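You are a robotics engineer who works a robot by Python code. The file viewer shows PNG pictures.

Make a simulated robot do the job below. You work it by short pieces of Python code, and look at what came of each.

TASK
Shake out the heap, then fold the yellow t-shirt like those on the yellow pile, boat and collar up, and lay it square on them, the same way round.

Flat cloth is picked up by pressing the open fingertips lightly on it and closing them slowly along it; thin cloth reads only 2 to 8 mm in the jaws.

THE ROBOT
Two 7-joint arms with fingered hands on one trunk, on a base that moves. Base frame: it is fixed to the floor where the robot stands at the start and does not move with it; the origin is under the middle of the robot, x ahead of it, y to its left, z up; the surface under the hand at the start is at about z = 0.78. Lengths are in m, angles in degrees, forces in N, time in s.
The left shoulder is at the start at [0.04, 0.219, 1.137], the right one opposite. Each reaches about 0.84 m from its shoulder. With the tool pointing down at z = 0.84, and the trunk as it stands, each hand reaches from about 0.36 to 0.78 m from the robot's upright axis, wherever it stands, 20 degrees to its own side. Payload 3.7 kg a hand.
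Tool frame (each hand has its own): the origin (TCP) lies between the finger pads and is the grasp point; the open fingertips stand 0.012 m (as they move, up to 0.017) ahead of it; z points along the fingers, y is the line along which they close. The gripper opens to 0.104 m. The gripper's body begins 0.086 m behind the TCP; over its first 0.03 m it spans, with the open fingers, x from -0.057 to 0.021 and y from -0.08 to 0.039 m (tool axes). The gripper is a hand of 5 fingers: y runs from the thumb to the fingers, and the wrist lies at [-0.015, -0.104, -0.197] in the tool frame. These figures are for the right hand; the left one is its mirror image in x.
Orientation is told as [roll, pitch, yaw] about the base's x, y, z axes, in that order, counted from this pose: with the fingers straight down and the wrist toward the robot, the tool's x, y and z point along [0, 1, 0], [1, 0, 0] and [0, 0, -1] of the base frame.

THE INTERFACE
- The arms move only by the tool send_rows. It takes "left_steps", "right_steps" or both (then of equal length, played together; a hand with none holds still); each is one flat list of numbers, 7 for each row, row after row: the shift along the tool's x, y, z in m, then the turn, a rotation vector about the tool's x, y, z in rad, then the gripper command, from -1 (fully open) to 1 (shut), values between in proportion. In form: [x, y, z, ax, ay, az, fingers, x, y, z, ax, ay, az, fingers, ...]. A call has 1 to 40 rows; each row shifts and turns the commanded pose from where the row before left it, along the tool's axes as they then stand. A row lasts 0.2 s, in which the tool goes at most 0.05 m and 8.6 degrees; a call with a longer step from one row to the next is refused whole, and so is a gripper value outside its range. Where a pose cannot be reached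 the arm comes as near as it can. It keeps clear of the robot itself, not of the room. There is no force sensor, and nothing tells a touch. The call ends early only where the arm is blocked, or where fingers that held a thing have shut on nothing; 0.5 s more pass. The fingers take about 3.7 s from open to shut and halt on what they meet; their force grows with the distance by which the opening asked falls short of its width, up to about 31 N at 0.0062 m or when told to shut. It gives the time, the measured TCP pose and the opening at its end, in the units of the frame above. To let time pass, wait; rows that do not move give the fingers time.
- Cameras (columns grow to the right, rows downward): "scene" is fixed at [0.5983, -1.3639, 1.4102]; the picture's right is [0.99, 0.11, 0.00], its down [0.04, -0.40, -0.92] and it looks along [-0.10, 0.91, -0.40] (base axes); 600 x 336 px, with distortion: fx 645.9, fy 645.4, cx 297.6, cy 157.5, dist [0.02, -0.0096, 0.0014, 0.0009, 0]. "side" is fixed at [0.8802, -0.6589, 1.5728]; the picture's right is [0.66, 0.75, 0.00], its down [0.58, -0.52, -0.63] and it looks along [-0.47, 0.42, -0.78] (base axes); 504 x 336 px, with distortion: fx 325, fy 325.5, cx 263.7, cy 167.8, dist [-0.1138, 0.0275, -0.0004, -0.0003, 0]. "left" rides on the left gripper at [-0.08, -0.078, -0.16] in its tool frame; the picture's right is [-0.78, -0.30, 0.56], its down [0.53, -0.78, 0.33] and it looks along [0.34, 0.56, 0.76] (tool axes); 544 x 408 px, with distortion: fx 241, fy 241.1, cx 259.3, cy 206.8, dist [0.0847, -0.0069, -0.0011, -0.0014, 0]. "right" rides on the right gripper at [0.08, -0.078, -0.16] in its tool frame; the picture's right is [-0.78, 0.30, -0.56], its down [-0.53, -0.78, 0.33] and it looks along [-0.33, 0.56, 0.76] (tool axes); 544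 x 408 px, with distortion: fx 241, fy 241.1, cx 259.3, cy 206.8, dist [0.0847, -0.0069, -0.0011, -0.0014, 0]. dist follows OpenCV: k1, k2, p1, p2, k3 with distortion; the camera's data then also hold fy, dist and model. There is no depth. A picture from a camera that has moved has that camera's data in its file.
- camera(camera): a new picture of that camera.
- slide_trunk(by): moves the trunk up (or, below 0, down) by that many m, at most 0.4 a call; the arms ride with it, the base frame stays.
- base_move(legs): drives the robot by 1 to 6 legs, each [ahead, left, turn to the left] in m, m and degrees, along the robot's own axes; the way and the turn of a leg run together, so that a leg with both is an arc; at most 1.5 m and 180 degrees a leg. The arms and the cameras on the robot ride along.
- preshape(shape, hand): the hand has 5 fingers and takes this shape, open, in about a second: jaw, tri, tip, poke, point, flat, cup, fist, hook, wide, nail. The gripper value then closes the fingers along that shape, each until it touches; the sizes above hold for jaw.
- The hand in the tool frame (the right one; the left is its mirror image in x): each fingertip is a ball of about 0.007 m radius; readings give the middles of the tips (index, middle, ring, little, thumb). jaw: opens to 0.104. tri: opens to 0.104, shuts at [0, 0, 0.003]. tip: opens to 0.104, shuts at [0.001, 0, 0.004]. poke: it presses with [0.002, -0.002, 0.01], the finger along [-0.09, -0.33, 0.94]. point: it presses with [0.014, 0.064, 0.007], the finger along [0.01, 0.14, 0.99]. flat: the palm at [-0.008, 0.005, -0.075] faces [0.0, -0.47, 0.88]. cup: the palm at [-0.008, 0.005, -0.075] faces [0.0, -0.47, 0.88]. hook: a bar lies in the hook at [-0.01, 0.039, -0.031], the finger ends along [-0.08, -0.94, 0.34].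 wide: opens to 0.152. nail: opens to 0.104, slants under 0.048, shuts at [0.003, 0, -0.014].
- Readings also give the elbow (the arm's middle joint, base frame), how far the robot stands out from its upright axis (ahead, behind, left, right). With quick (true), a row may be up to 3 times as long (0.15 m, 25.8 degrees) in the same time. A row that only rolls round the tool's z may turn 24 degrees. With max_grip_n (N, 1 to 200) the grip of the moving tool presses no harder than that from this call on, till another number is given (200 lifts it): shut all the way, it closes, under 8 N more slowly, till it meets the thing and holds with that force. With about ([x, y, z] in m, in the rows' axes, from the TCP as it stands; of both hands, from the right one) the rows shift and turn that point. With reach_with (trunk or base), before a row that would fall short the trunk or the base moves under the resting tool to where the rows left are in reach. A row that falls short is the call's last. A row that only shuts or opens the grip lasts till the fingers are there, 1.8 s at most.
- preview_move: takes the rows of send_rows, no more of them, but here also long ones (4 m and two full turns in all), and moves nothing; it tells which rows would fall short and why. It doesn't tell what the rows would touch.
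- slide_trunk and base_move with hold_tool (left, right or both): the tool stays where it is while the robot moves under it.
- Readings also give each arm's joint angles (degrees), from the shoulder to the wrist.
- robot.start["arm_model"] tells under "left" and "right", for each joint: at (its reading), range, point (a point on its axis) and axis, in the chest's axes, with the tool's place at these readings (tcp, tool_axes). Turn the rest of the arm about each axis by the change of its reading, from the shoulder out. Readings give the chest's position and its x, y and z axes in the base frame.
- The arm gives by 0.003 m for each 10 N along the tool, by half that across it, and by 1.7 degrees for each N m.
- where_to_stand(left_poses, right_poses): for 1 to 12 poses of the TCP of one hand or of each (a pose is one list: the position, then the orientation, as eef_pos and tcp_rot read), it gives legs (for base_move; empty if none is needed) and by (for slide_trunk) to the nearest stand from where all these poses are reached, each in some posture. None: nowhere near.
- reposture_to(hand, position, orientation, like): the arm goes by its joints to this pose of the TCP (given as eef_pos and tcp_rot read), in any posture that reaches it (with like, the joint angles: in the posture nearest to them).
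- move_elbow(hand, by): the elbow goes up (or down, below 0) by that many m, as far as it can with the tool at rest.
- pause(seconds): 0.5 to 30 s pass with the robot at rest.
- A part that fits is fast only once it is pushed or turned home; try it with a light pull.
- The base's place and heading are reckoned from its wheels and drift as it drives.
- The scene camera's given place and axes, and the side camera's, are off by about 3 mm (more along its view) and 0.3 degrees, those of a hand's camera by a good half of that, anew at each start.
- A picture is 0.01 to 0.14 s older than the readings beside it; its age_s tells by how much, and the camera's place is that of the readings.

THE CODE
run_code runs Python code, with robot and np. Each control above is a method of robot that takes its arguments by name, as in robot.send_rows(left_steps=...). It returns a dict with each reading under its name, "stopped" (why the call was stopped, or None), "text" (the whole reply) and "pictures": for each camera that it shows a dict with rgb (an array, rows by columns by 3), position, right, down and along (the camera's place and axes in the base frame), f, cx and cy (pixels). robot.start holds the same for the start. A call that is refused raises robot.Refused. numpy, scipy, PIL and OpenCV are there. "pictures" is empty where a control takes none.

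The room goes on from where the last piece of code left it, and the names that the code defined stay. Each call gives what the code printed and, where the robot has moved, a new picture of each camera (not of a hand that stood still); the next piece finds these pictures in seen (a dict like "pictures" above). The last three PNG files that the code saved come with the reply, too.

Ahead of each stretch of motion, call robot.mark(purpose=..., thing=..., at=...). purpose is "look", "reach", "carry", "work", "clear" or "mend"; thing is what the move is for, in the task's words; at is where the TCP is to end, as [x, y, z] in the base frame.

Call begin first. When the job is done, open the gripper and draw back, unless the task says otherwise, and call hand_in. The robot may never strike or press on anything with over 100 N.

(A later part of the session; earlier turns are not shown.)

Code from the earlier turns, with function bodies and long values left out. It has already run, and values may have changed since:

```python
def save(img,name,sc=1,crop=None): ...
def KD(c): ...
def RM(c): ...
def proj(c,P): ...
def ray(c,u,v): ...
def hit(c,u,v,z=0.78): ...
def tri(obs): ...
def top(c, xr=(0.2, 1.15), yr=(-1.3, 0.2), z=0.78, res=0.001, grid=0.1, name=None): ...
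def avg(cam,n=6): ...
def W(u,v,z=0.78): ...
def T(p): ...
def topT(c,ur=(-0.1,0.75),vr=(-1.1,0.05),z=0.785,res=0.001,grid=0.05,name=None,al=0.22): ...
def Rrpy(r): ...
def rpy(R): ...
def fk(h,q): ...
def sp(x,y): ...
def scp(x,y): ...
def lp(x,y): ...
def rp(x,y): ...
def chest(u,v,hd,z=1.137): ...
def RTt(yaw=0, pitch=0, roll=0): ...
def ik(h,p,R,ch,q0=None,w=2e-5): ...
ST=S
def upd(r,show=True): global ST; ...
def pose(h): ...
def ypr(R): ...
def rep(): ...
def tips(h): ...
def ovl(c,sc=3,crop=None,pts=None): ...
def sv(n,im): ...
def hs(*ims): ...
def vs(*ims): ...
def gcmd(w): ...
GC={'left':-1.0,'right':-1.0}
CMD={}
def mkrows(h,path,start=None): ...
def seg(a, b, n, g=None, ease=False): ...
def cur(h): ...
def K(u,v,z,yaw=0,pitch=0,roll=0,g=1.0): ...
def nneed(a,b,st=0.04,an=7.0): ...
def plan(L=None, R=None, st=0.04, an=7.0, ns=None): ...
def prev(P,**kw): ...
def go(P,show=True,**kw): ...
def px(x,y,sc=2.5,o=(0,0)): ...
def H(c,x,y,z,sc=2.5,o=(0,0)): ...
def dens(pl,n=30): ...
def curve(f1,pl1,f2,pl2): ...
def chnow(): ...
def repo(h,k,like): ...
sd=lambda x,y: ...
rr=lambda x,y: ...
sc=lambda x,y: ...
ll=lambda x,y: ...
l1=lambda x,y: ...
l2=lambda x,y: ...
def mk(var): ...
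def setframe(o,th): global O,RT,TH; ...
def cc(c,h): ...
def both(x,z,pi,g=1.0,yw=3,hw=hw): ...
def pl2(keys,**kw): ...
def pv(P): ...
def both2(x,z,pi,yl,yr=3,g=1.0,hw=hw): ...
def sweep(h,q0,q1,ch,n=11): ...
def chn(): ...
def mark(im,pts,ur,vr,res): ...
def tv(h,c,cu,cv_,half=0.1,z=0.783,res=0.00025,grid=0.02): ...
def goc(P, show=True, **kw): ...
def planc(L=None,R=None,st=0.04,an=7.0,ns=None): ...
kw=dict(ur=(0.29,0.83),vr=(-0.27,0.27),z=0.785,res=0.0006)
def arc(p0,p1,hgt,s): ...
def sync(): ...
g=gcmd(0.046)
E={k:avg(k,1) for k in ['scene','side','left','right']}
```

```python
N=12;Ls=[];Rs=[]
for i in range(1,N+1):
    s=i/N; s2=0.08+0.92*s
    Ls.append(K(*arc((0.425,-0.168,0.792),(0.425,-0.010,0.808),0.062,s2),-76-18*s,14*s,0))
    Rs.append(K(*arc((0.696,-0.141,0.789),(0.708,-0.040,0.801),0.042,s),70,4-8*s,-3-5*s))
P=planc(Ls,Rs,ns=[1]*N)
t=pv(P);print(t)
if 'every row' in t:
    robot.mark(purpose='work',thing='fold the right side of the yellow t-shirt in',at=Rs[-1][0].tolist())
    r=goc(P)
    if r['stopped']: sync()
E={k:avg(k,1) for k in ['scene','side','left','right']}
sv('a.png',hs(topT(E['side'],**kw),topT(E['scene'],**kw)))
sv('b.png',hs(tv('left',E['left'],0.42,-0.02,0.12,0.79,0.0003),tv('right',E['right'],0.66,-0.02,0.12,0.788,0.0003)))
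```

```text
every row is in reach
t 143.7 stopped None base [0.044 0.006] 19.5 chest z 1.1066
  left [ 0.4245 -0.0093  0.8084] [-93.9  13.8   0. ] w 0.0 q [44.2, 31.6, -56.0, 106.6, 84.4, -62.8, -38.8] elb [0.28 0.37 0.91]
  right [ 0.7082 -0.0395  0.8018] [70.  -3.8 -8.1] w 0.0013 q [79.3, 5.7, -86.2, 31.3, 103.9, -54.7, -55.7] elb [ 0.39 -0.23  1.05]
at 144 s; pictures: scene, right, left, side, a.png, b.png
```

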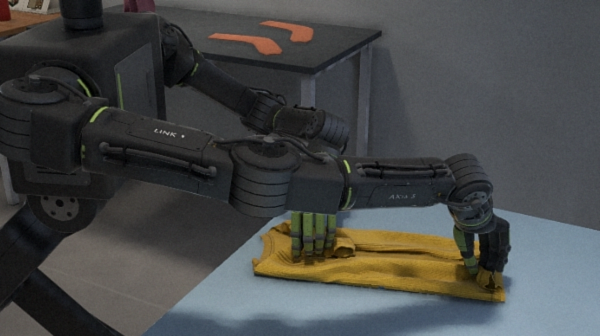

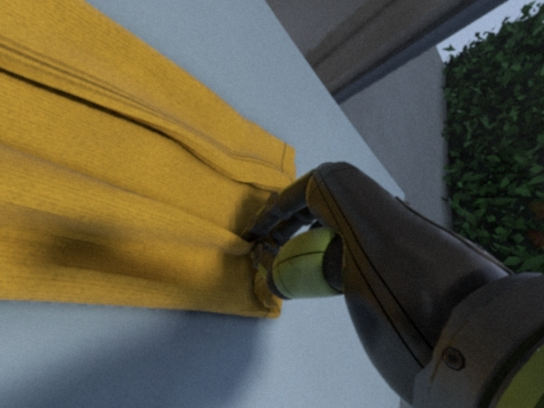

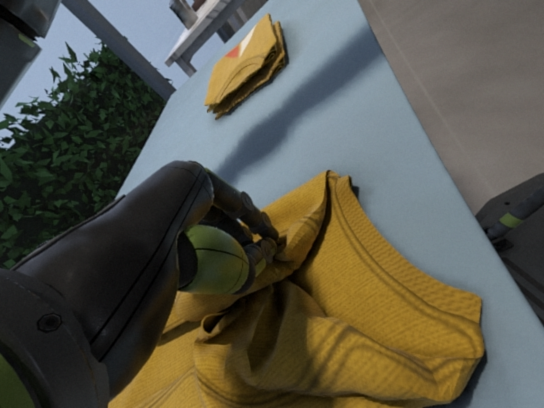

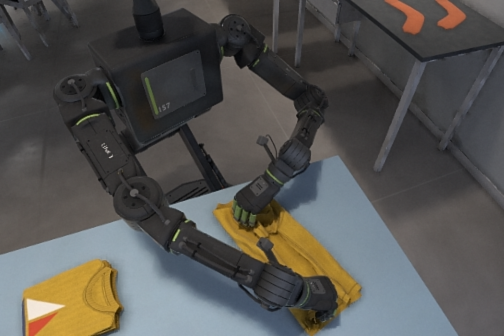

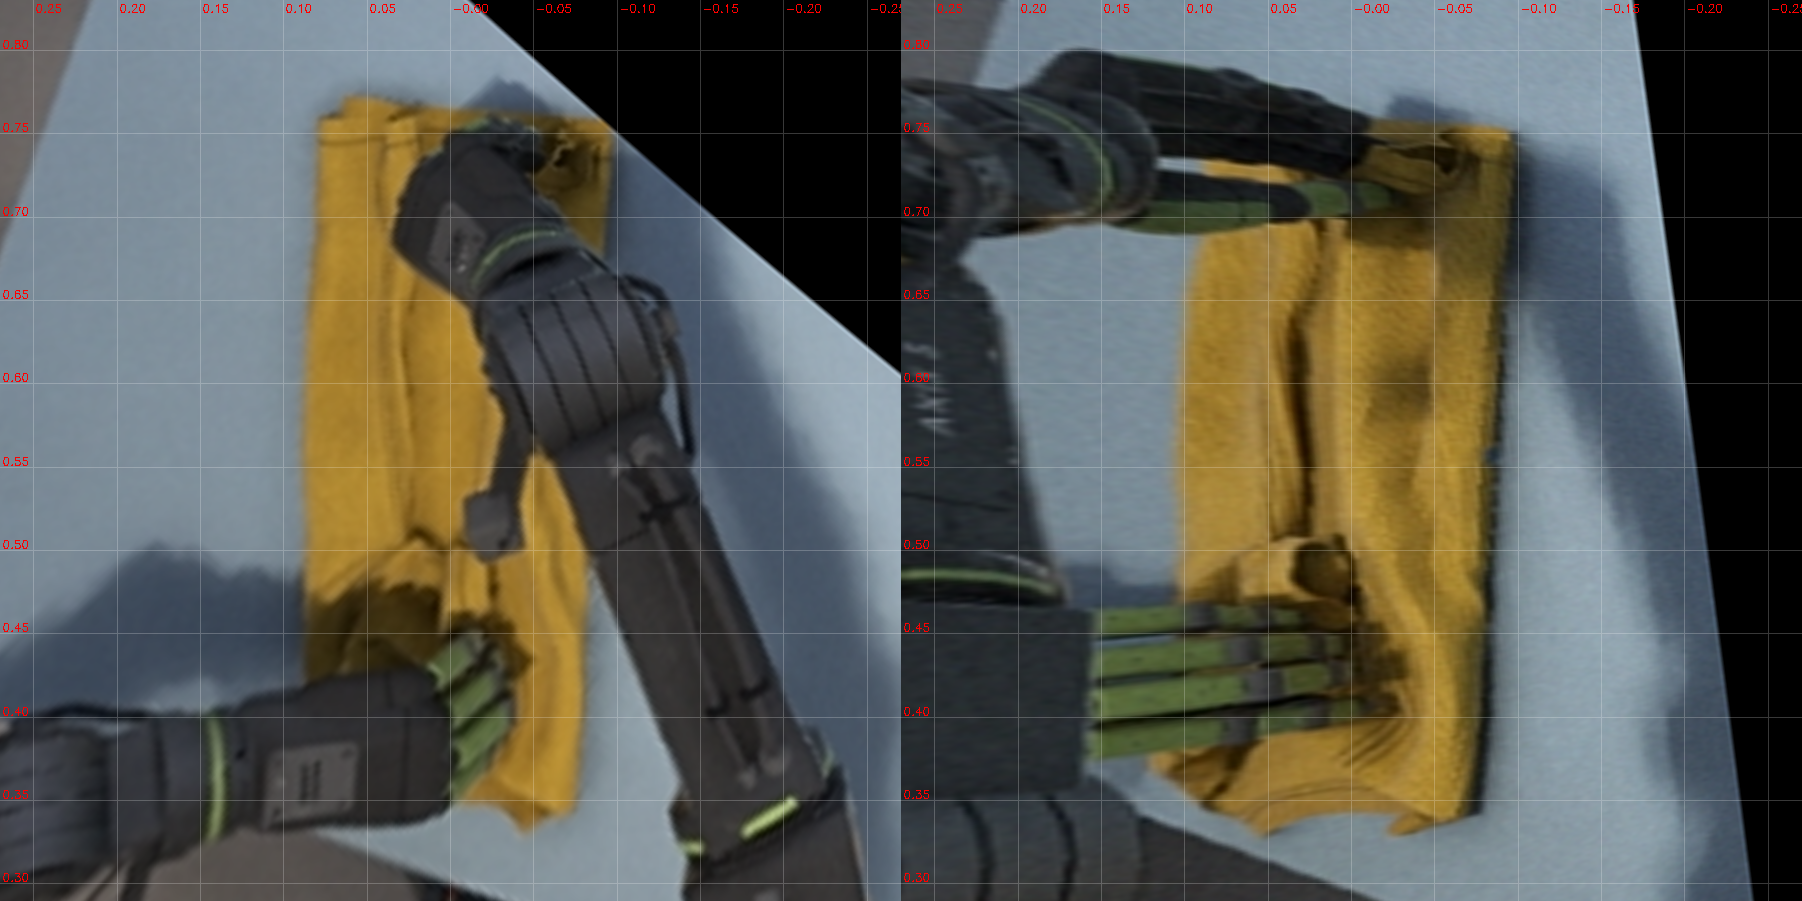

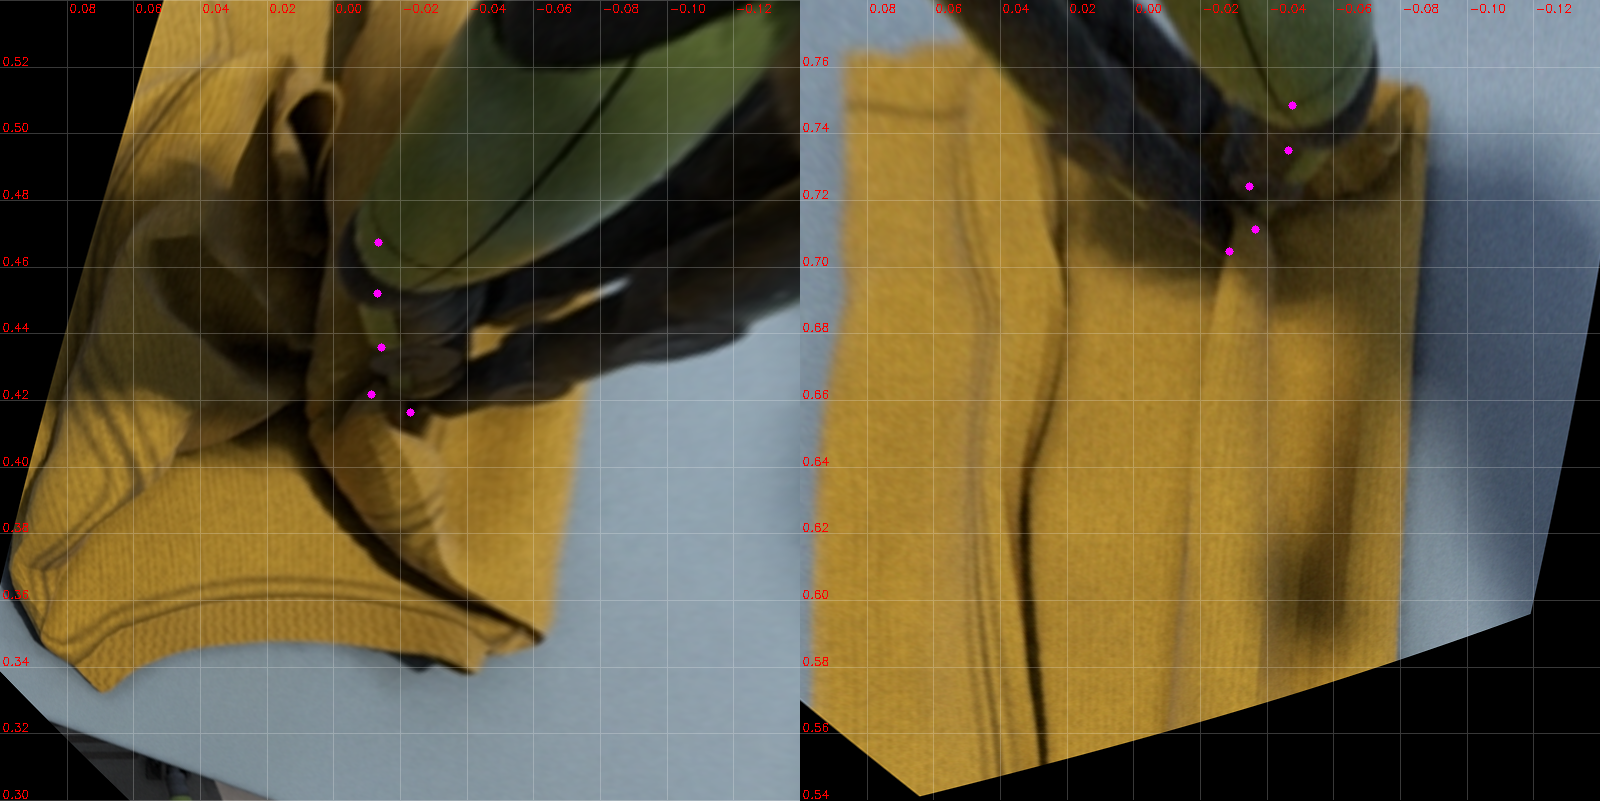

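```python
g=gcmd(0.028);g2=gcmd(0.04)
robot.mark(purpose='clear',thing='right side of the yellow t-shirt',at=W(0.69,-0.03,0.87).tolist())
r=goc(planc([K(0.425,-0.005,0.810,-94,14,0,g)],[K(0.709,-0.035,0.802,70,-4,-8,g)],ns=[4]),False)
print(ST['left_gripper_width'],ST['right_gripper_width'])
r=goc(planc([K(0.425,0.008,0.83,-94,14,0,g2),K(0.41,0.05,0.88,-85,10,0,g2)],[K(0.709,-0.024,0.822,70,-4,-8,g2),K(0.66,-0.04,0.875,68,-2,-5,g2)],ns=[2,2]))
E={k:avg(k,1) for k in ['scene','side','left','right']}
sv('a.png',hs(topT(E['side'],**kw),topT(E['scene'],**kw)))
sv('b.png',hs(ovl(E['left'],1.8),ovl(E['right'],1.8)))
sv('c.png',ovl(E['scene'],6,(240,200,540,320)))
```

```text
0.0262 0.0278
t 146.7 stopped None base [0.044 0.006] 19.5 chest z 1.1047
  left [0.4106 0.0508 0.8802] [-85.   10.1  -0.1] w 0.0397 q [48.7, 42.9, -49.7, 121.4, 85.2, -67.8, -21.1] elb [0.27 0.43 0.96]
  right [ 0.6602 -0.0398  0.8757] [67.9 -2.4 -5.1] w 0.0387 q [87.6, 19.8, -90.6, 61.0, 102.3, -55.0, -33.3] elb [ 0.39 -0.31  1.09]
at 147 s; pictures: scene, right, left, side, a.png, b.png, c.png
```

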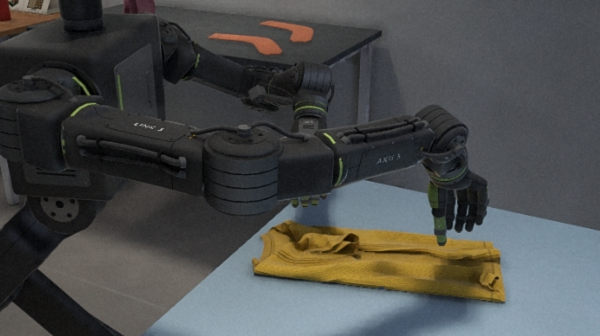

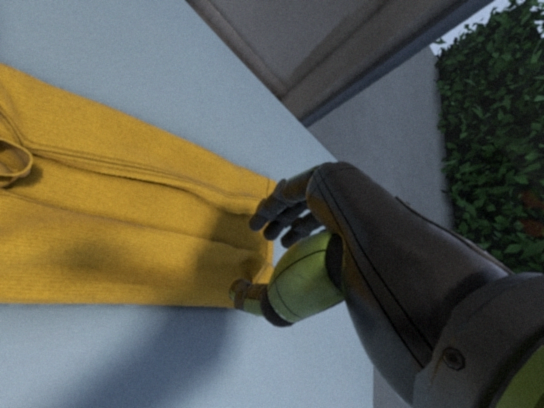

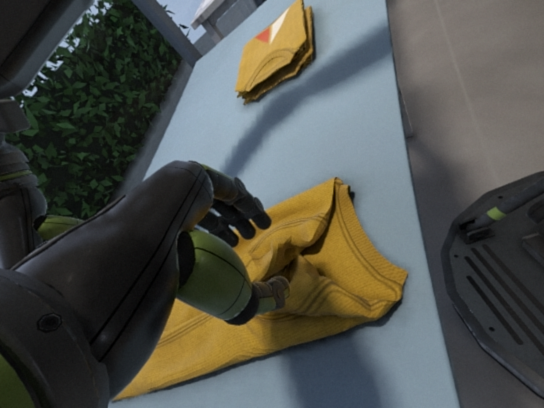

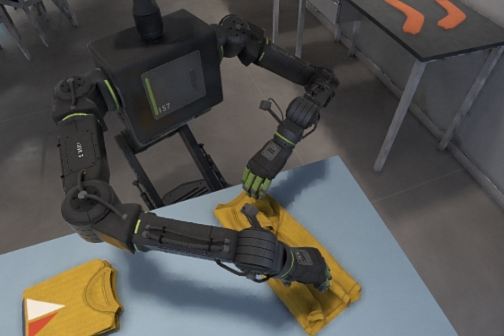

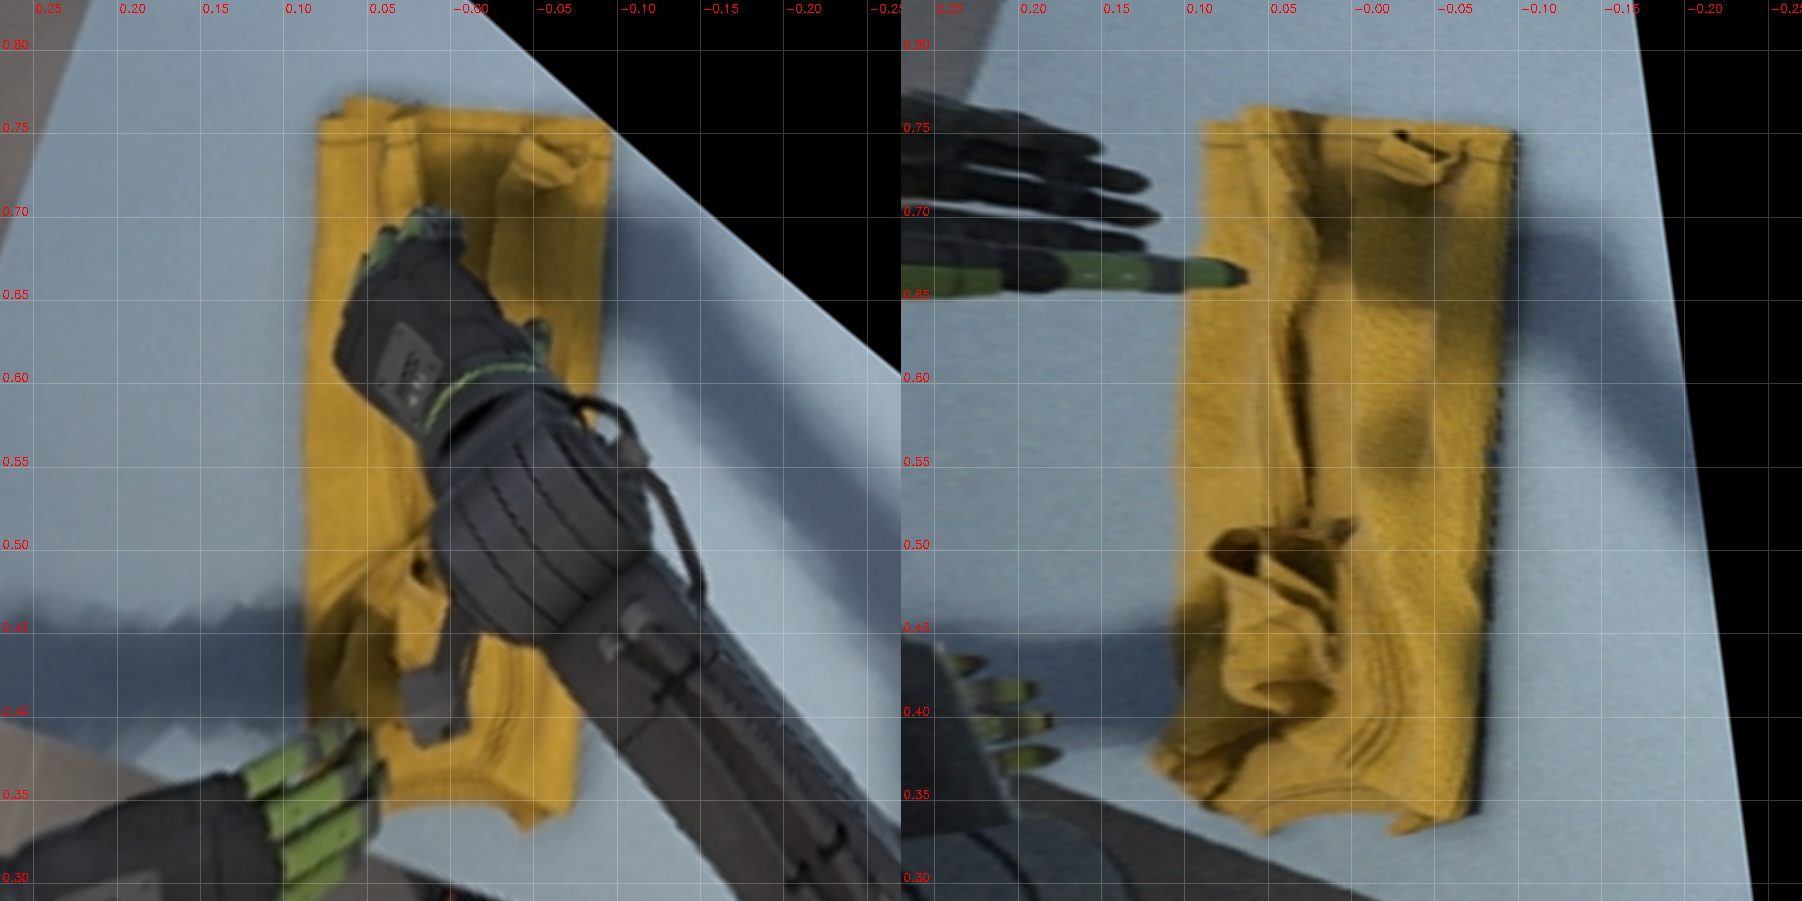

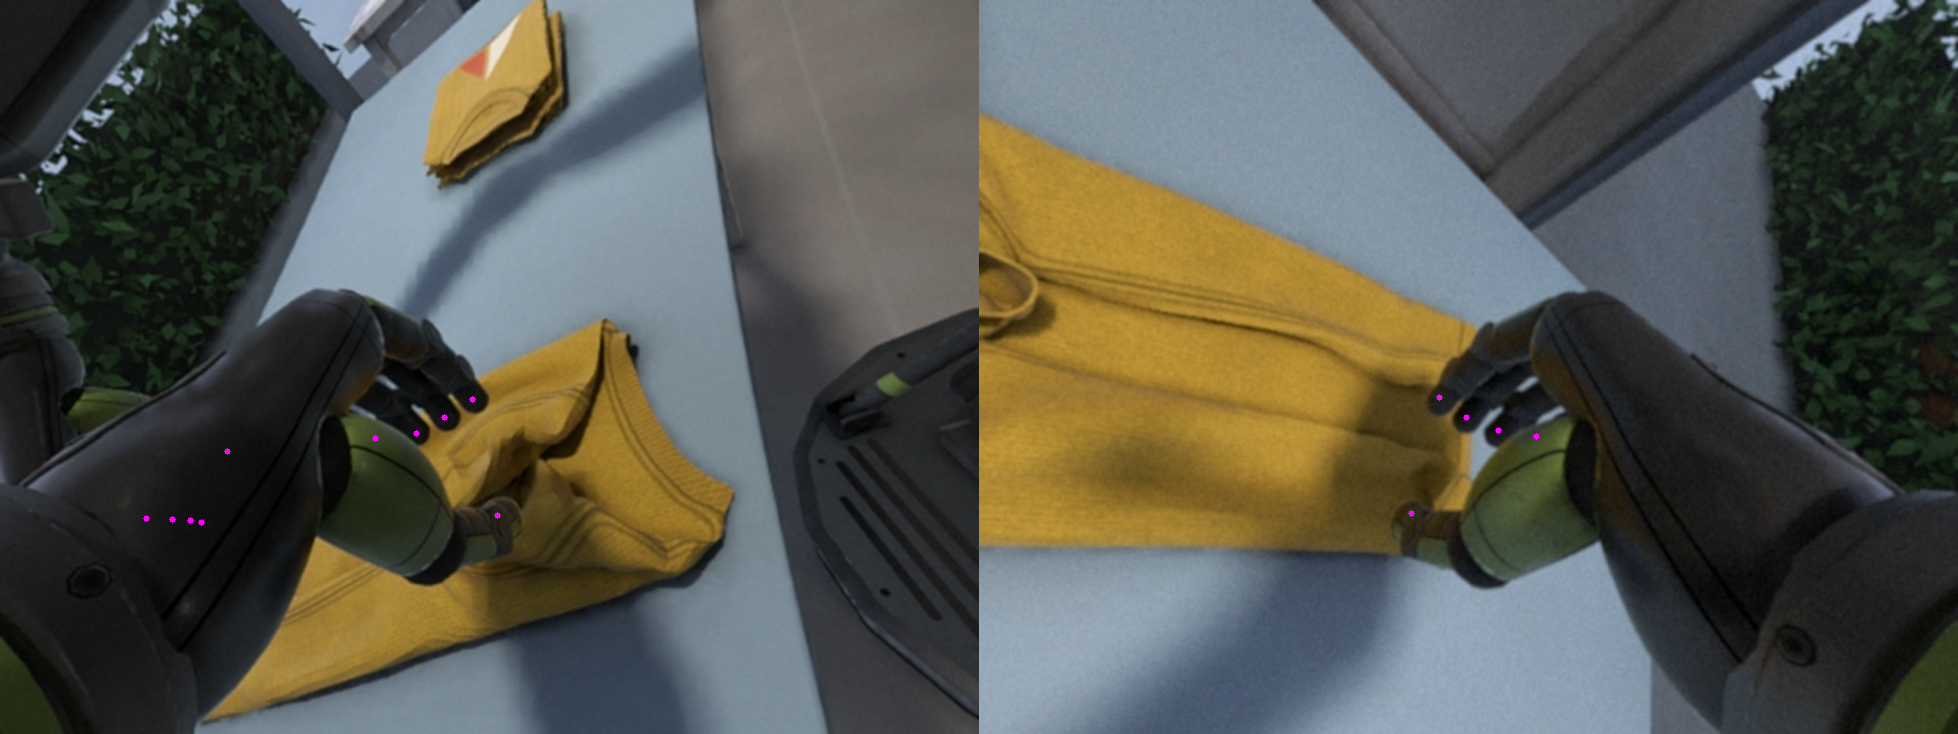

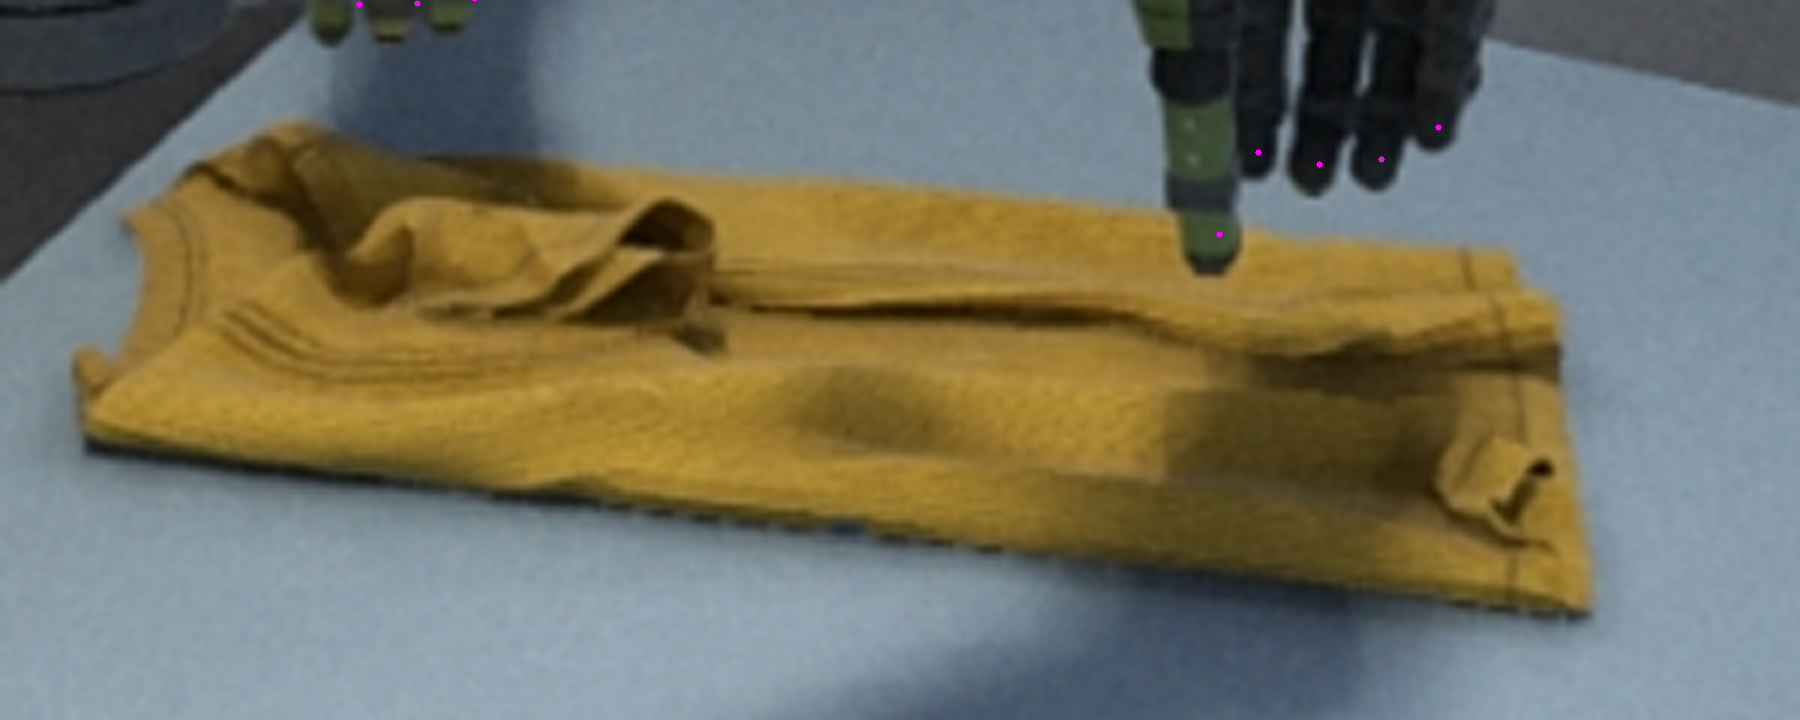

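```python
g=gcmd(0.044)
robot.mark(purpose='reach',thing='shoulder corners of the yellow t-shirt',at=W(0.365,-0.06,0.795).tolist())
P=planc([K(0.385,0.105,0.87,-40,0,0,g)],[K(0.375,-0.085,0.87,40,0,0,g)],st=0.04);t=pv(P);print(t)
if 'every row' in t: r=goc(P)
E={k:avg(k,2) for k in ['scene','side','left','right']}
k2=dict(ur=(0.30,0.58),vr=(-0.13,0.15),z=0.795,res=0.00032,grid=0.02)
sv('a.png',hs(topT(E['side'],**k2),topT(E['scene'],**k2)))
sv('b.png',hs(ovl(E['left'],3,(220,30,544,330)),ovl(E['right'],3,(0,30,324,330))))
sv('c.png',hs(topT(cc(E['left'],'left'),**k2),topT(cc(E['right'],'right'),**k2)))
```

```text
every row is in reach
t 149.3 stopped None base [0.044 0.006] 19.5 chest z 1.1072
  left [0.3851 0.1052 0.8701] [-40.2  -0.   -0.1] w 0.0432 q [44.6, 48.3, -50.6, 141.8, 50.3, -83.6, 36.4] elb [0.25 0.45 0.96]
  right [ 0.3751 -0.0843  0.8705] [39.8 -0.1 -0.2] w 0.0422 q [89.0, 51.8, -99.6, 143.0, 49.4, -63.3, 60.9] elb [ 0.29 -0.45  1.1 ]
at 149 s; pictures: scene, right, left, side, a.png, b.png, c.png
```

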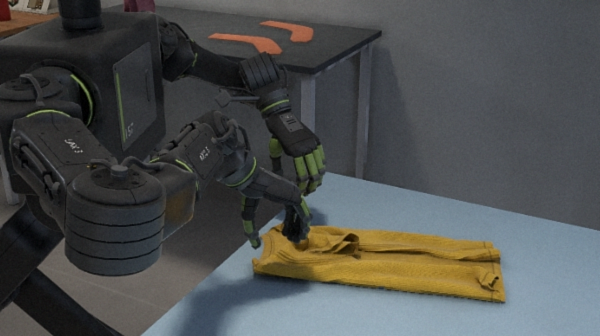

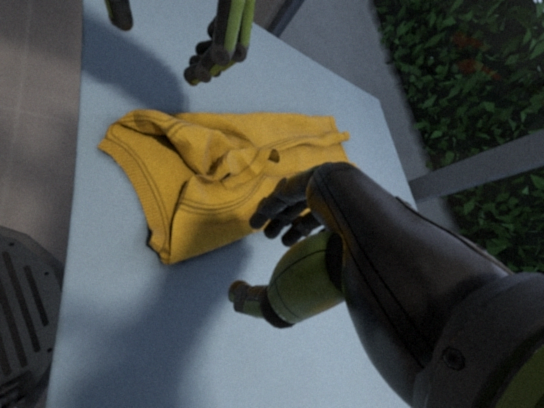

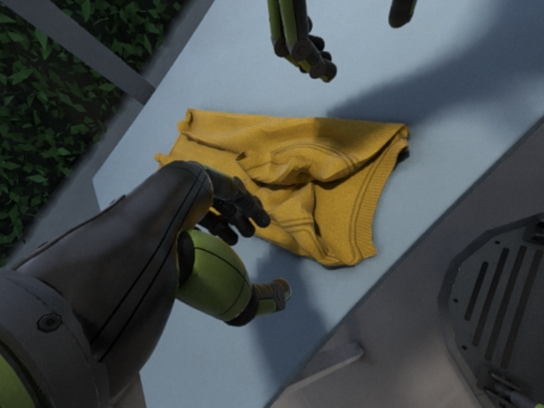

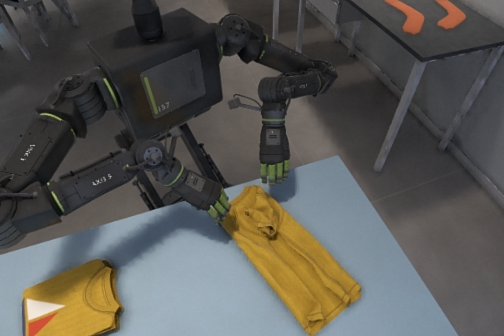

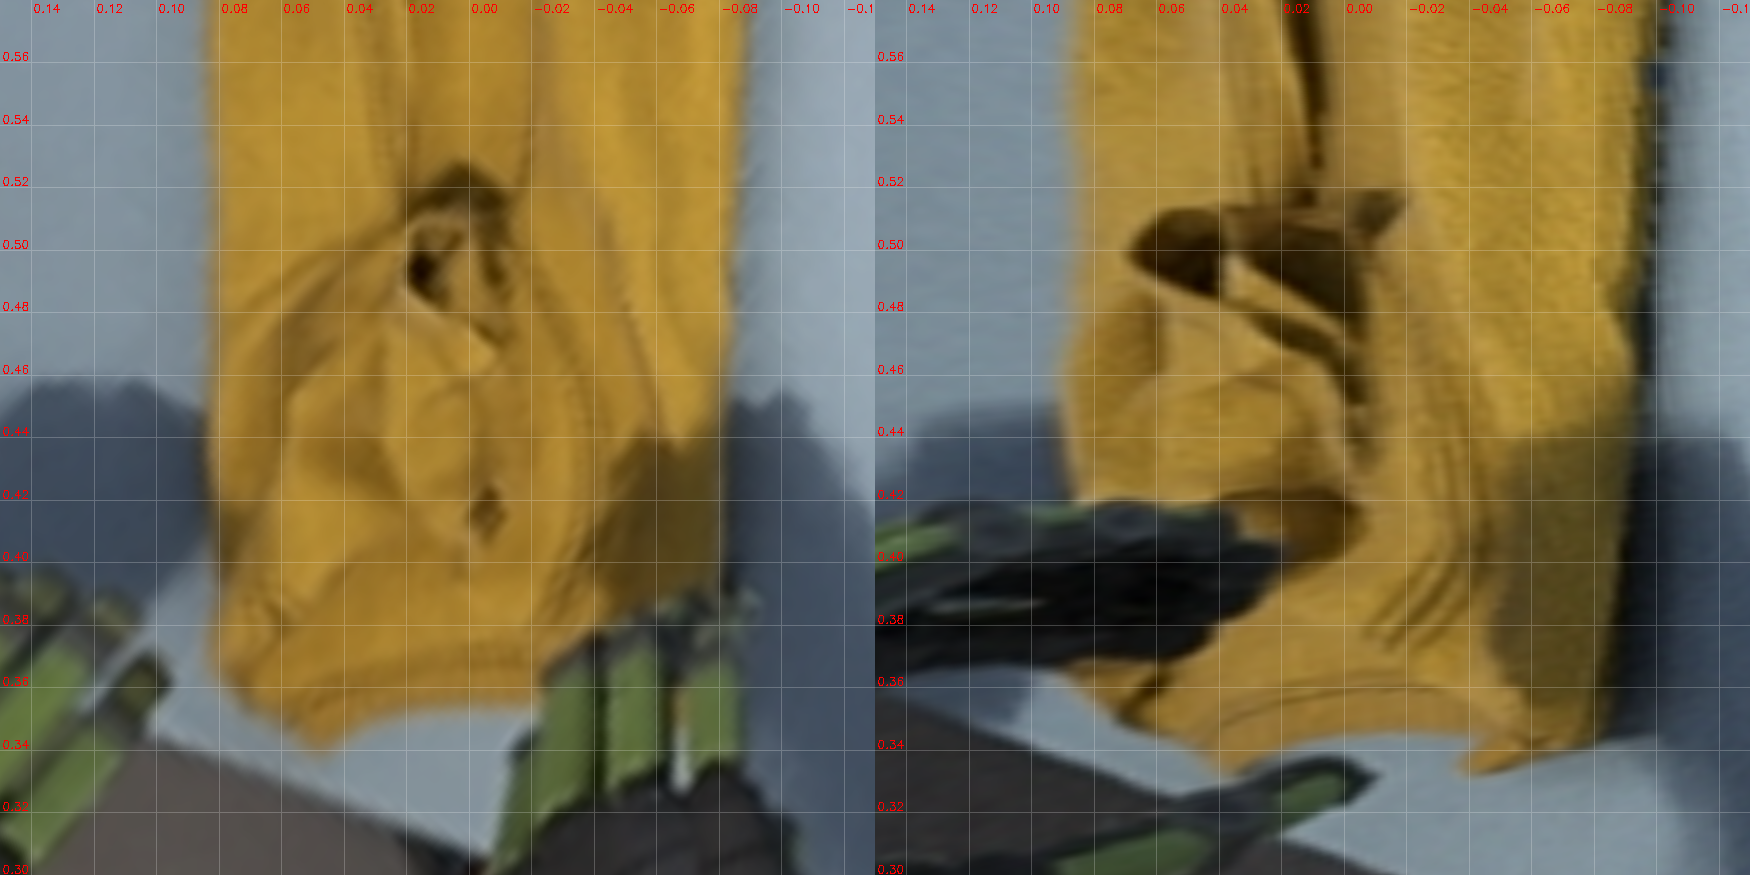

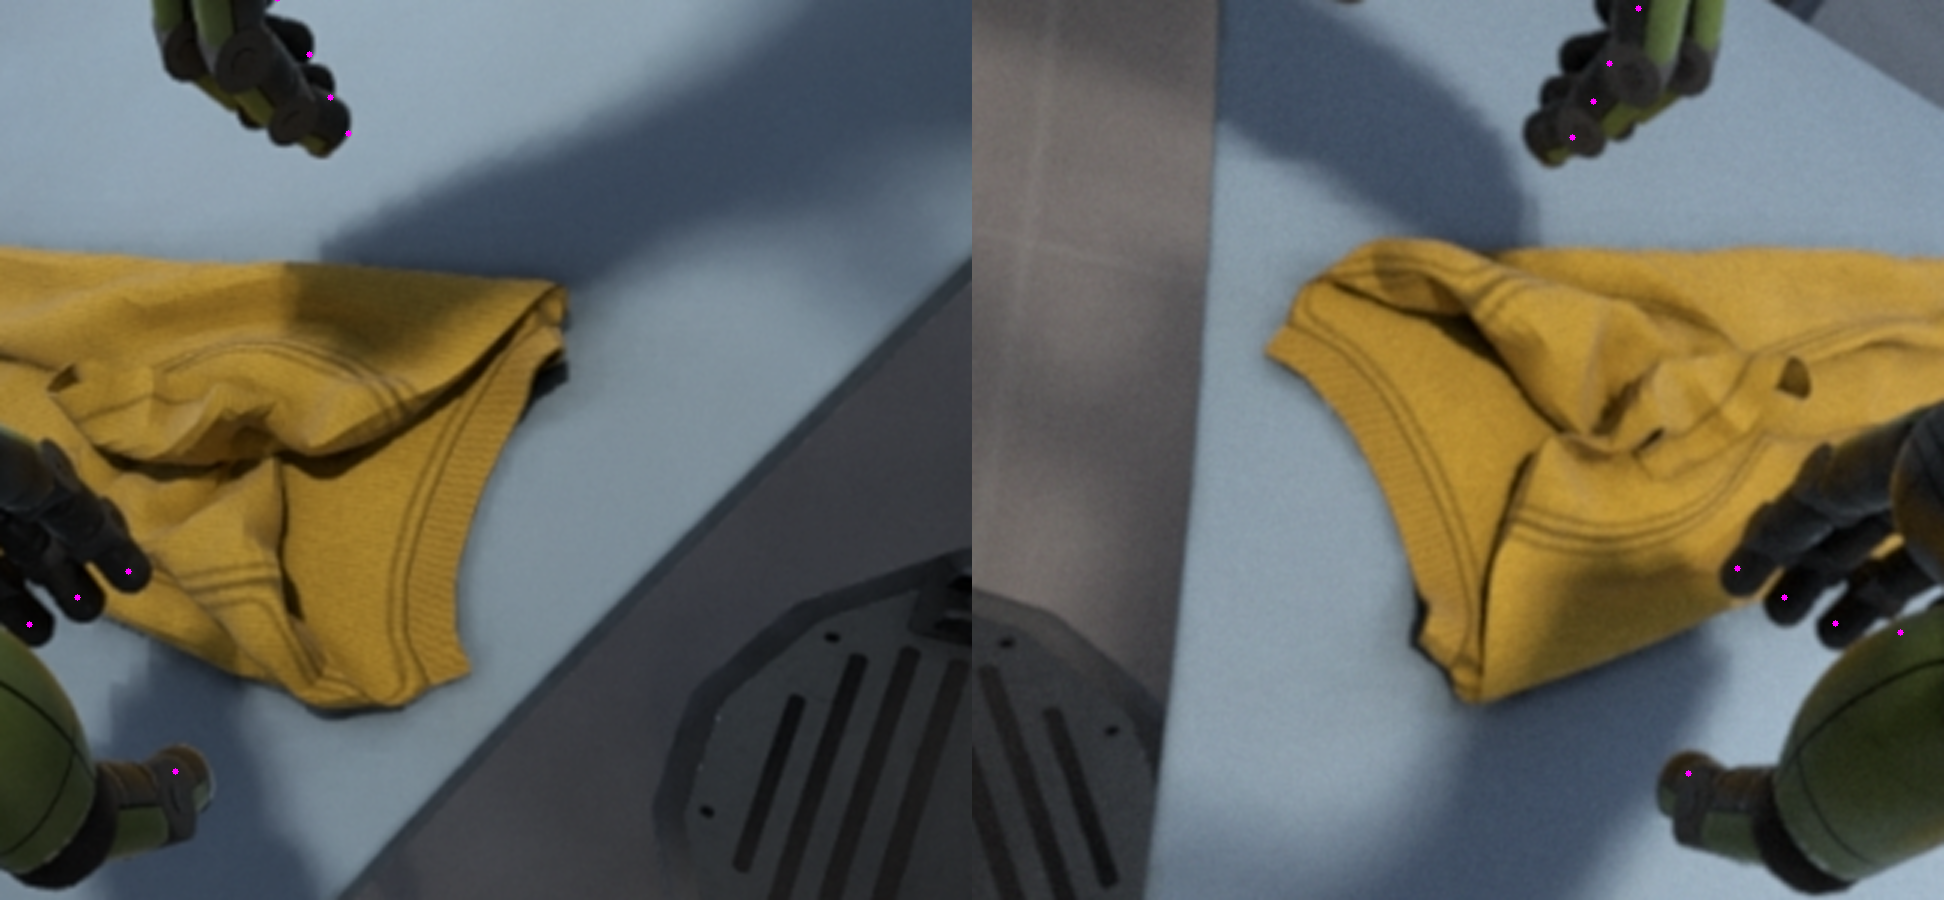

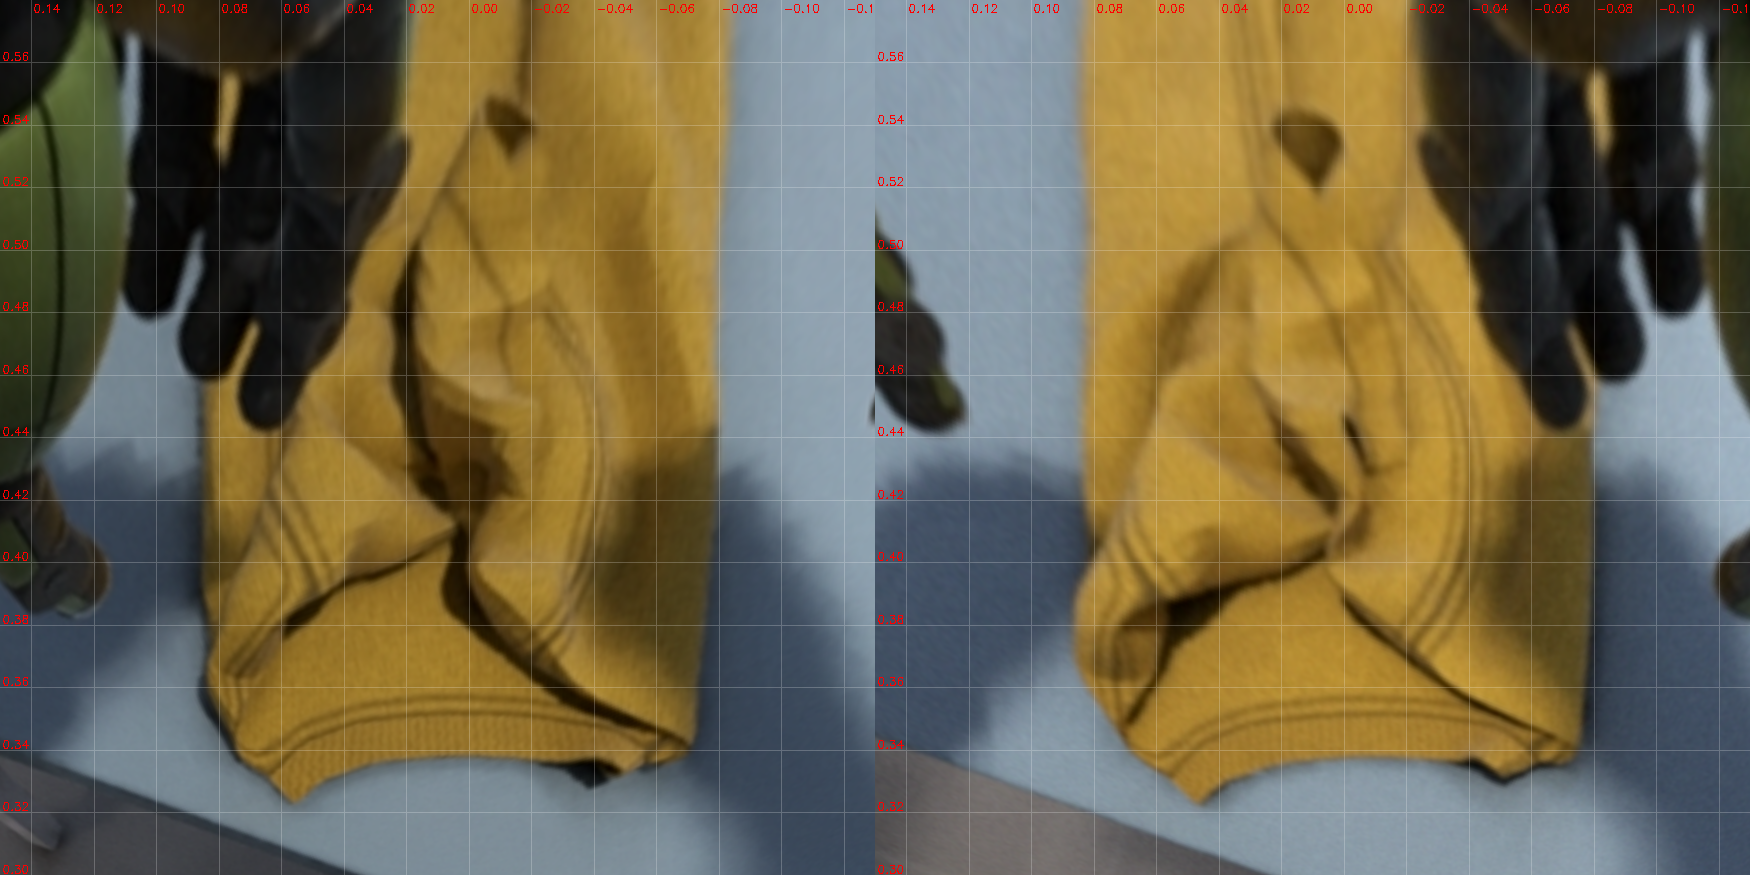

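```python
Lc,Rc=cc(E['left'],'left'),cc(E['right'],'right')
def tp(c,x,y,off=0,k=k2):
    P=W(k['ur'][1]-y*k['res'],k['vr'][1]-(x-off)*k['res'],k['z']); u,v=proj(c,P); return (c,u,v)
for n,o in dict(loop_far=[tp(Lc,500,100),tp(Rc,1305,112,875)],loop_v=[tp(Lc,512,160),tp(Rc,1320,195,875)],ridge=[tp(Lc,425,350),tp(Rc,1255,370,875)],cuffmid=[tp(Lc,535,400),tp(Rc,1345,412,875)],jn=[tp(Lc,545,655),tp(Rc,1420,645,875)],lsl=[tp(Lc,455,522),tp(Rc,1335,522,875)],ljn=[tp(Lc,285,590),tp(Rc,1140,570,875)],tipL=[tp(Lc,295,803),tp(Rc,1200,805,875)],cornerR=[tp(Lc,693,745),tp(Rc,1578,750,875)]).items():
    p,e=tri(o);print(n,T(p).round(3),e)
sv('a.png',hs(ovl(E['left'],8,(225,130,345,230)),ovl(E['right'],8,(160,110,280,210))))
sv('b.png',hs(ovl(E['side'],14,(235,180,300,250)),ovl(E['scene'],12,(295,215,375,285))))
```

```text
loop_far [0.513 0.001 0.823] [0.0011, 0.0011]
loop_v [ 0.494 -0.002  0.822] [0.0033, 0.0033]
ridge [0.449 0.02  0.814] [0.0022, 0.0022]
cuffmid [ 0.43  -0.009  0.821] [0.0013, 0.0013]
jn [ 0.372 -0.025  0.795] [0.0015, 0.0015]
lsl [0.414 0.004 0.793] [0.0, 0.0]
ljn [0.39  0.059 0.803] [0.0027, 0.0027]
tipL [0.326 0.054 0.781] [0.0003, 0.0003]
cornerR [ 0.342 -0.075  0.79 ] [0.0008, 0.0008]
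at 149 s; pictures: a.png, b.png
```

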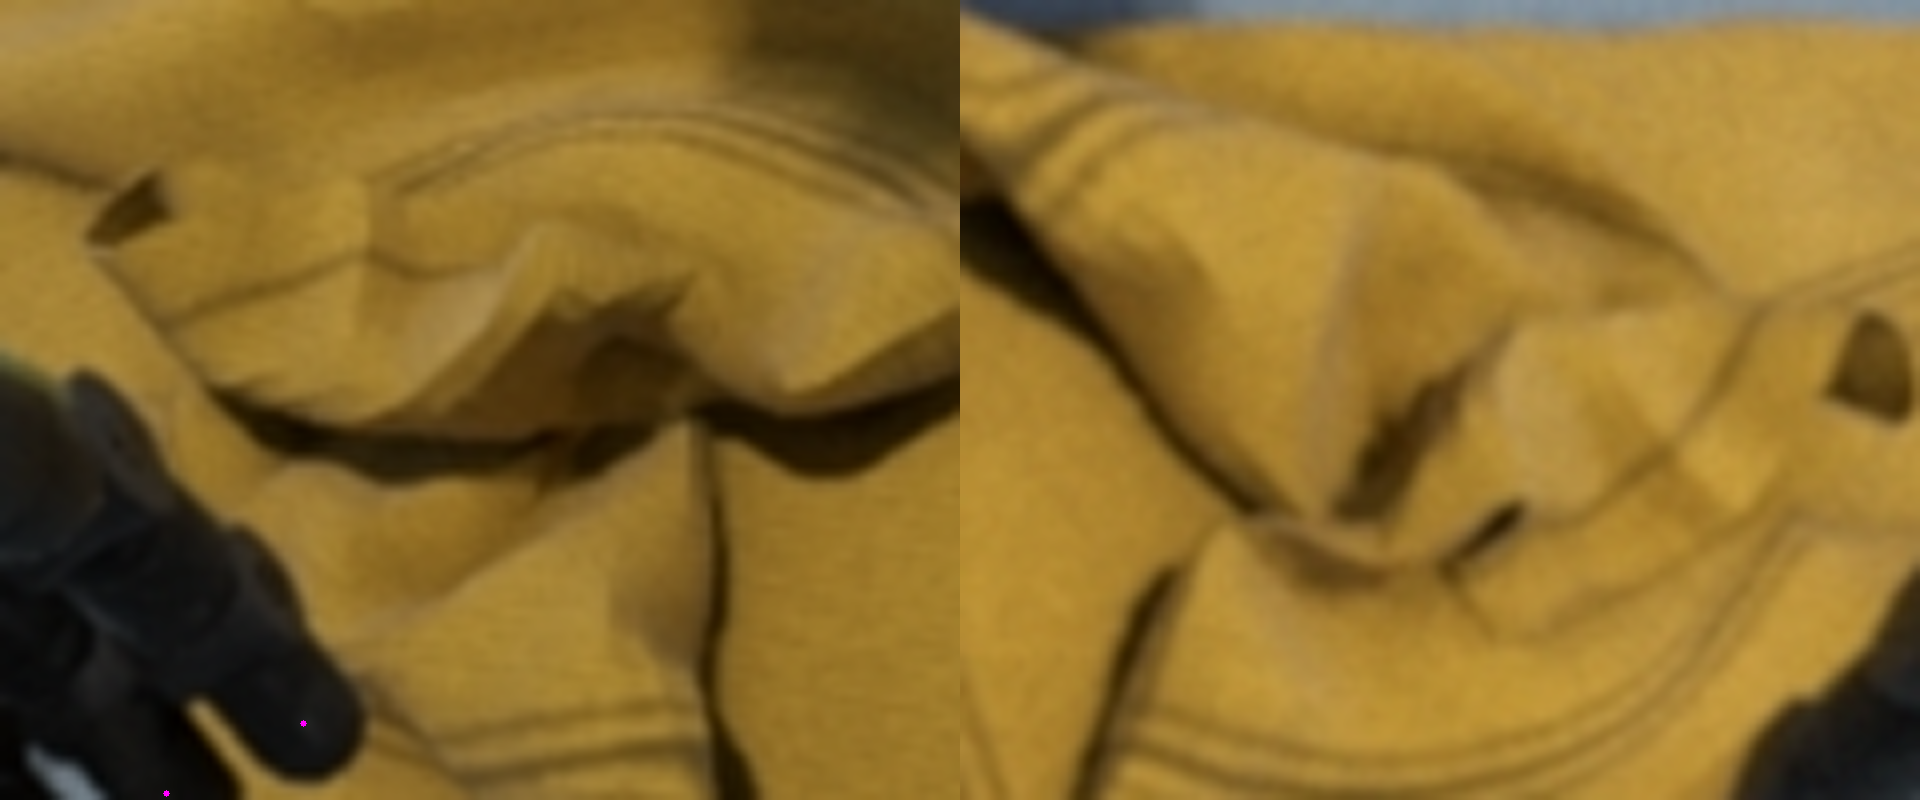

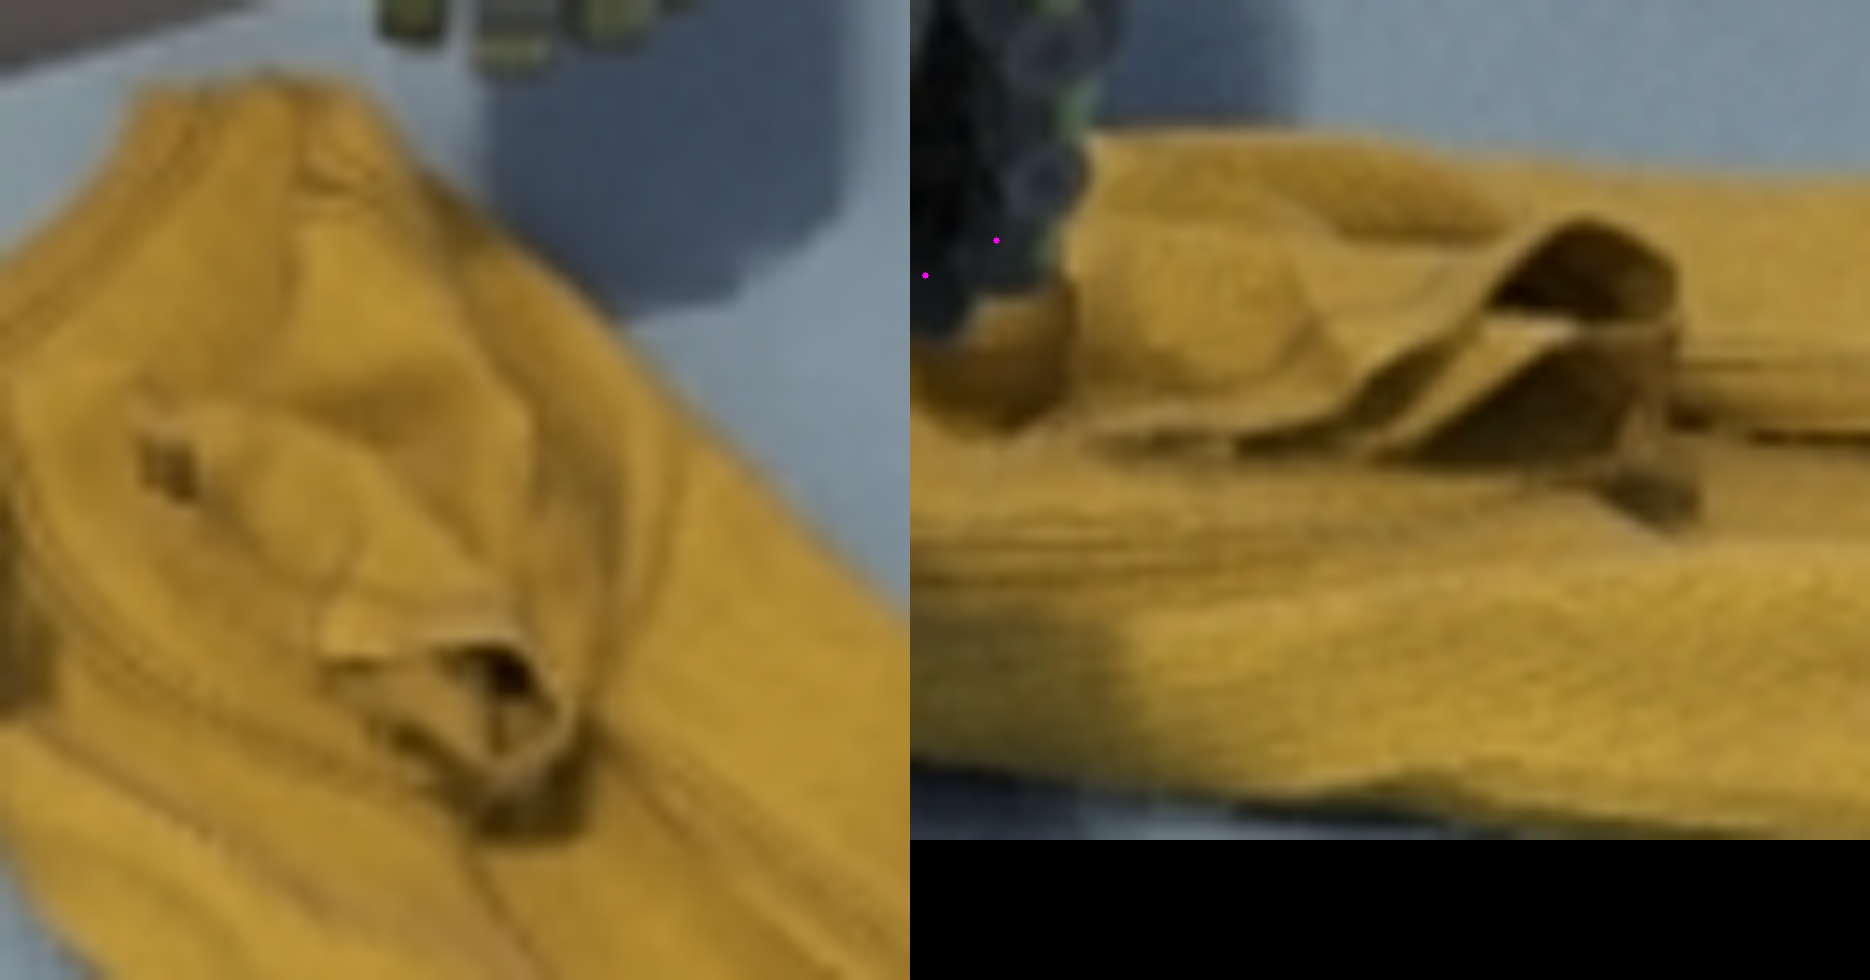

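```python
import inspect
print(kw,k2)
rep()
```

```text
{'ur': (0.29, 0.83), 'vr': (-0.27, 0.27), 'z': 0.785, 'res': 0.0006} {'ur': (0.3, 0.58), 'vr': (-0.13, 0.15), 'z': 0.795, 'res': 0.00032, 'grid': 0.02}
t 149.3 stopped None base [0.044 0.006] 19.5 chest z 1.1072
  left [0.3851 0.1052 0.8701] [-40.2  -0.   -0.1] w 0.0432 q [44.6, 48.3, -50.6, 141.8, 50.3, -83.6, 36.4] elb [0.25 0.45 0.96]
  right [ 0.3751 -0.0843  0.8705] [39.8 -0.1 -0.2] w 0.0422 q [89.0, 51.8, -99.6, 143.0, 49.4, -63.3, 60.9] elb [ 0.29 -0.45  1.1 ]
at 149 s; pictures: none, as the robot has not moved
```

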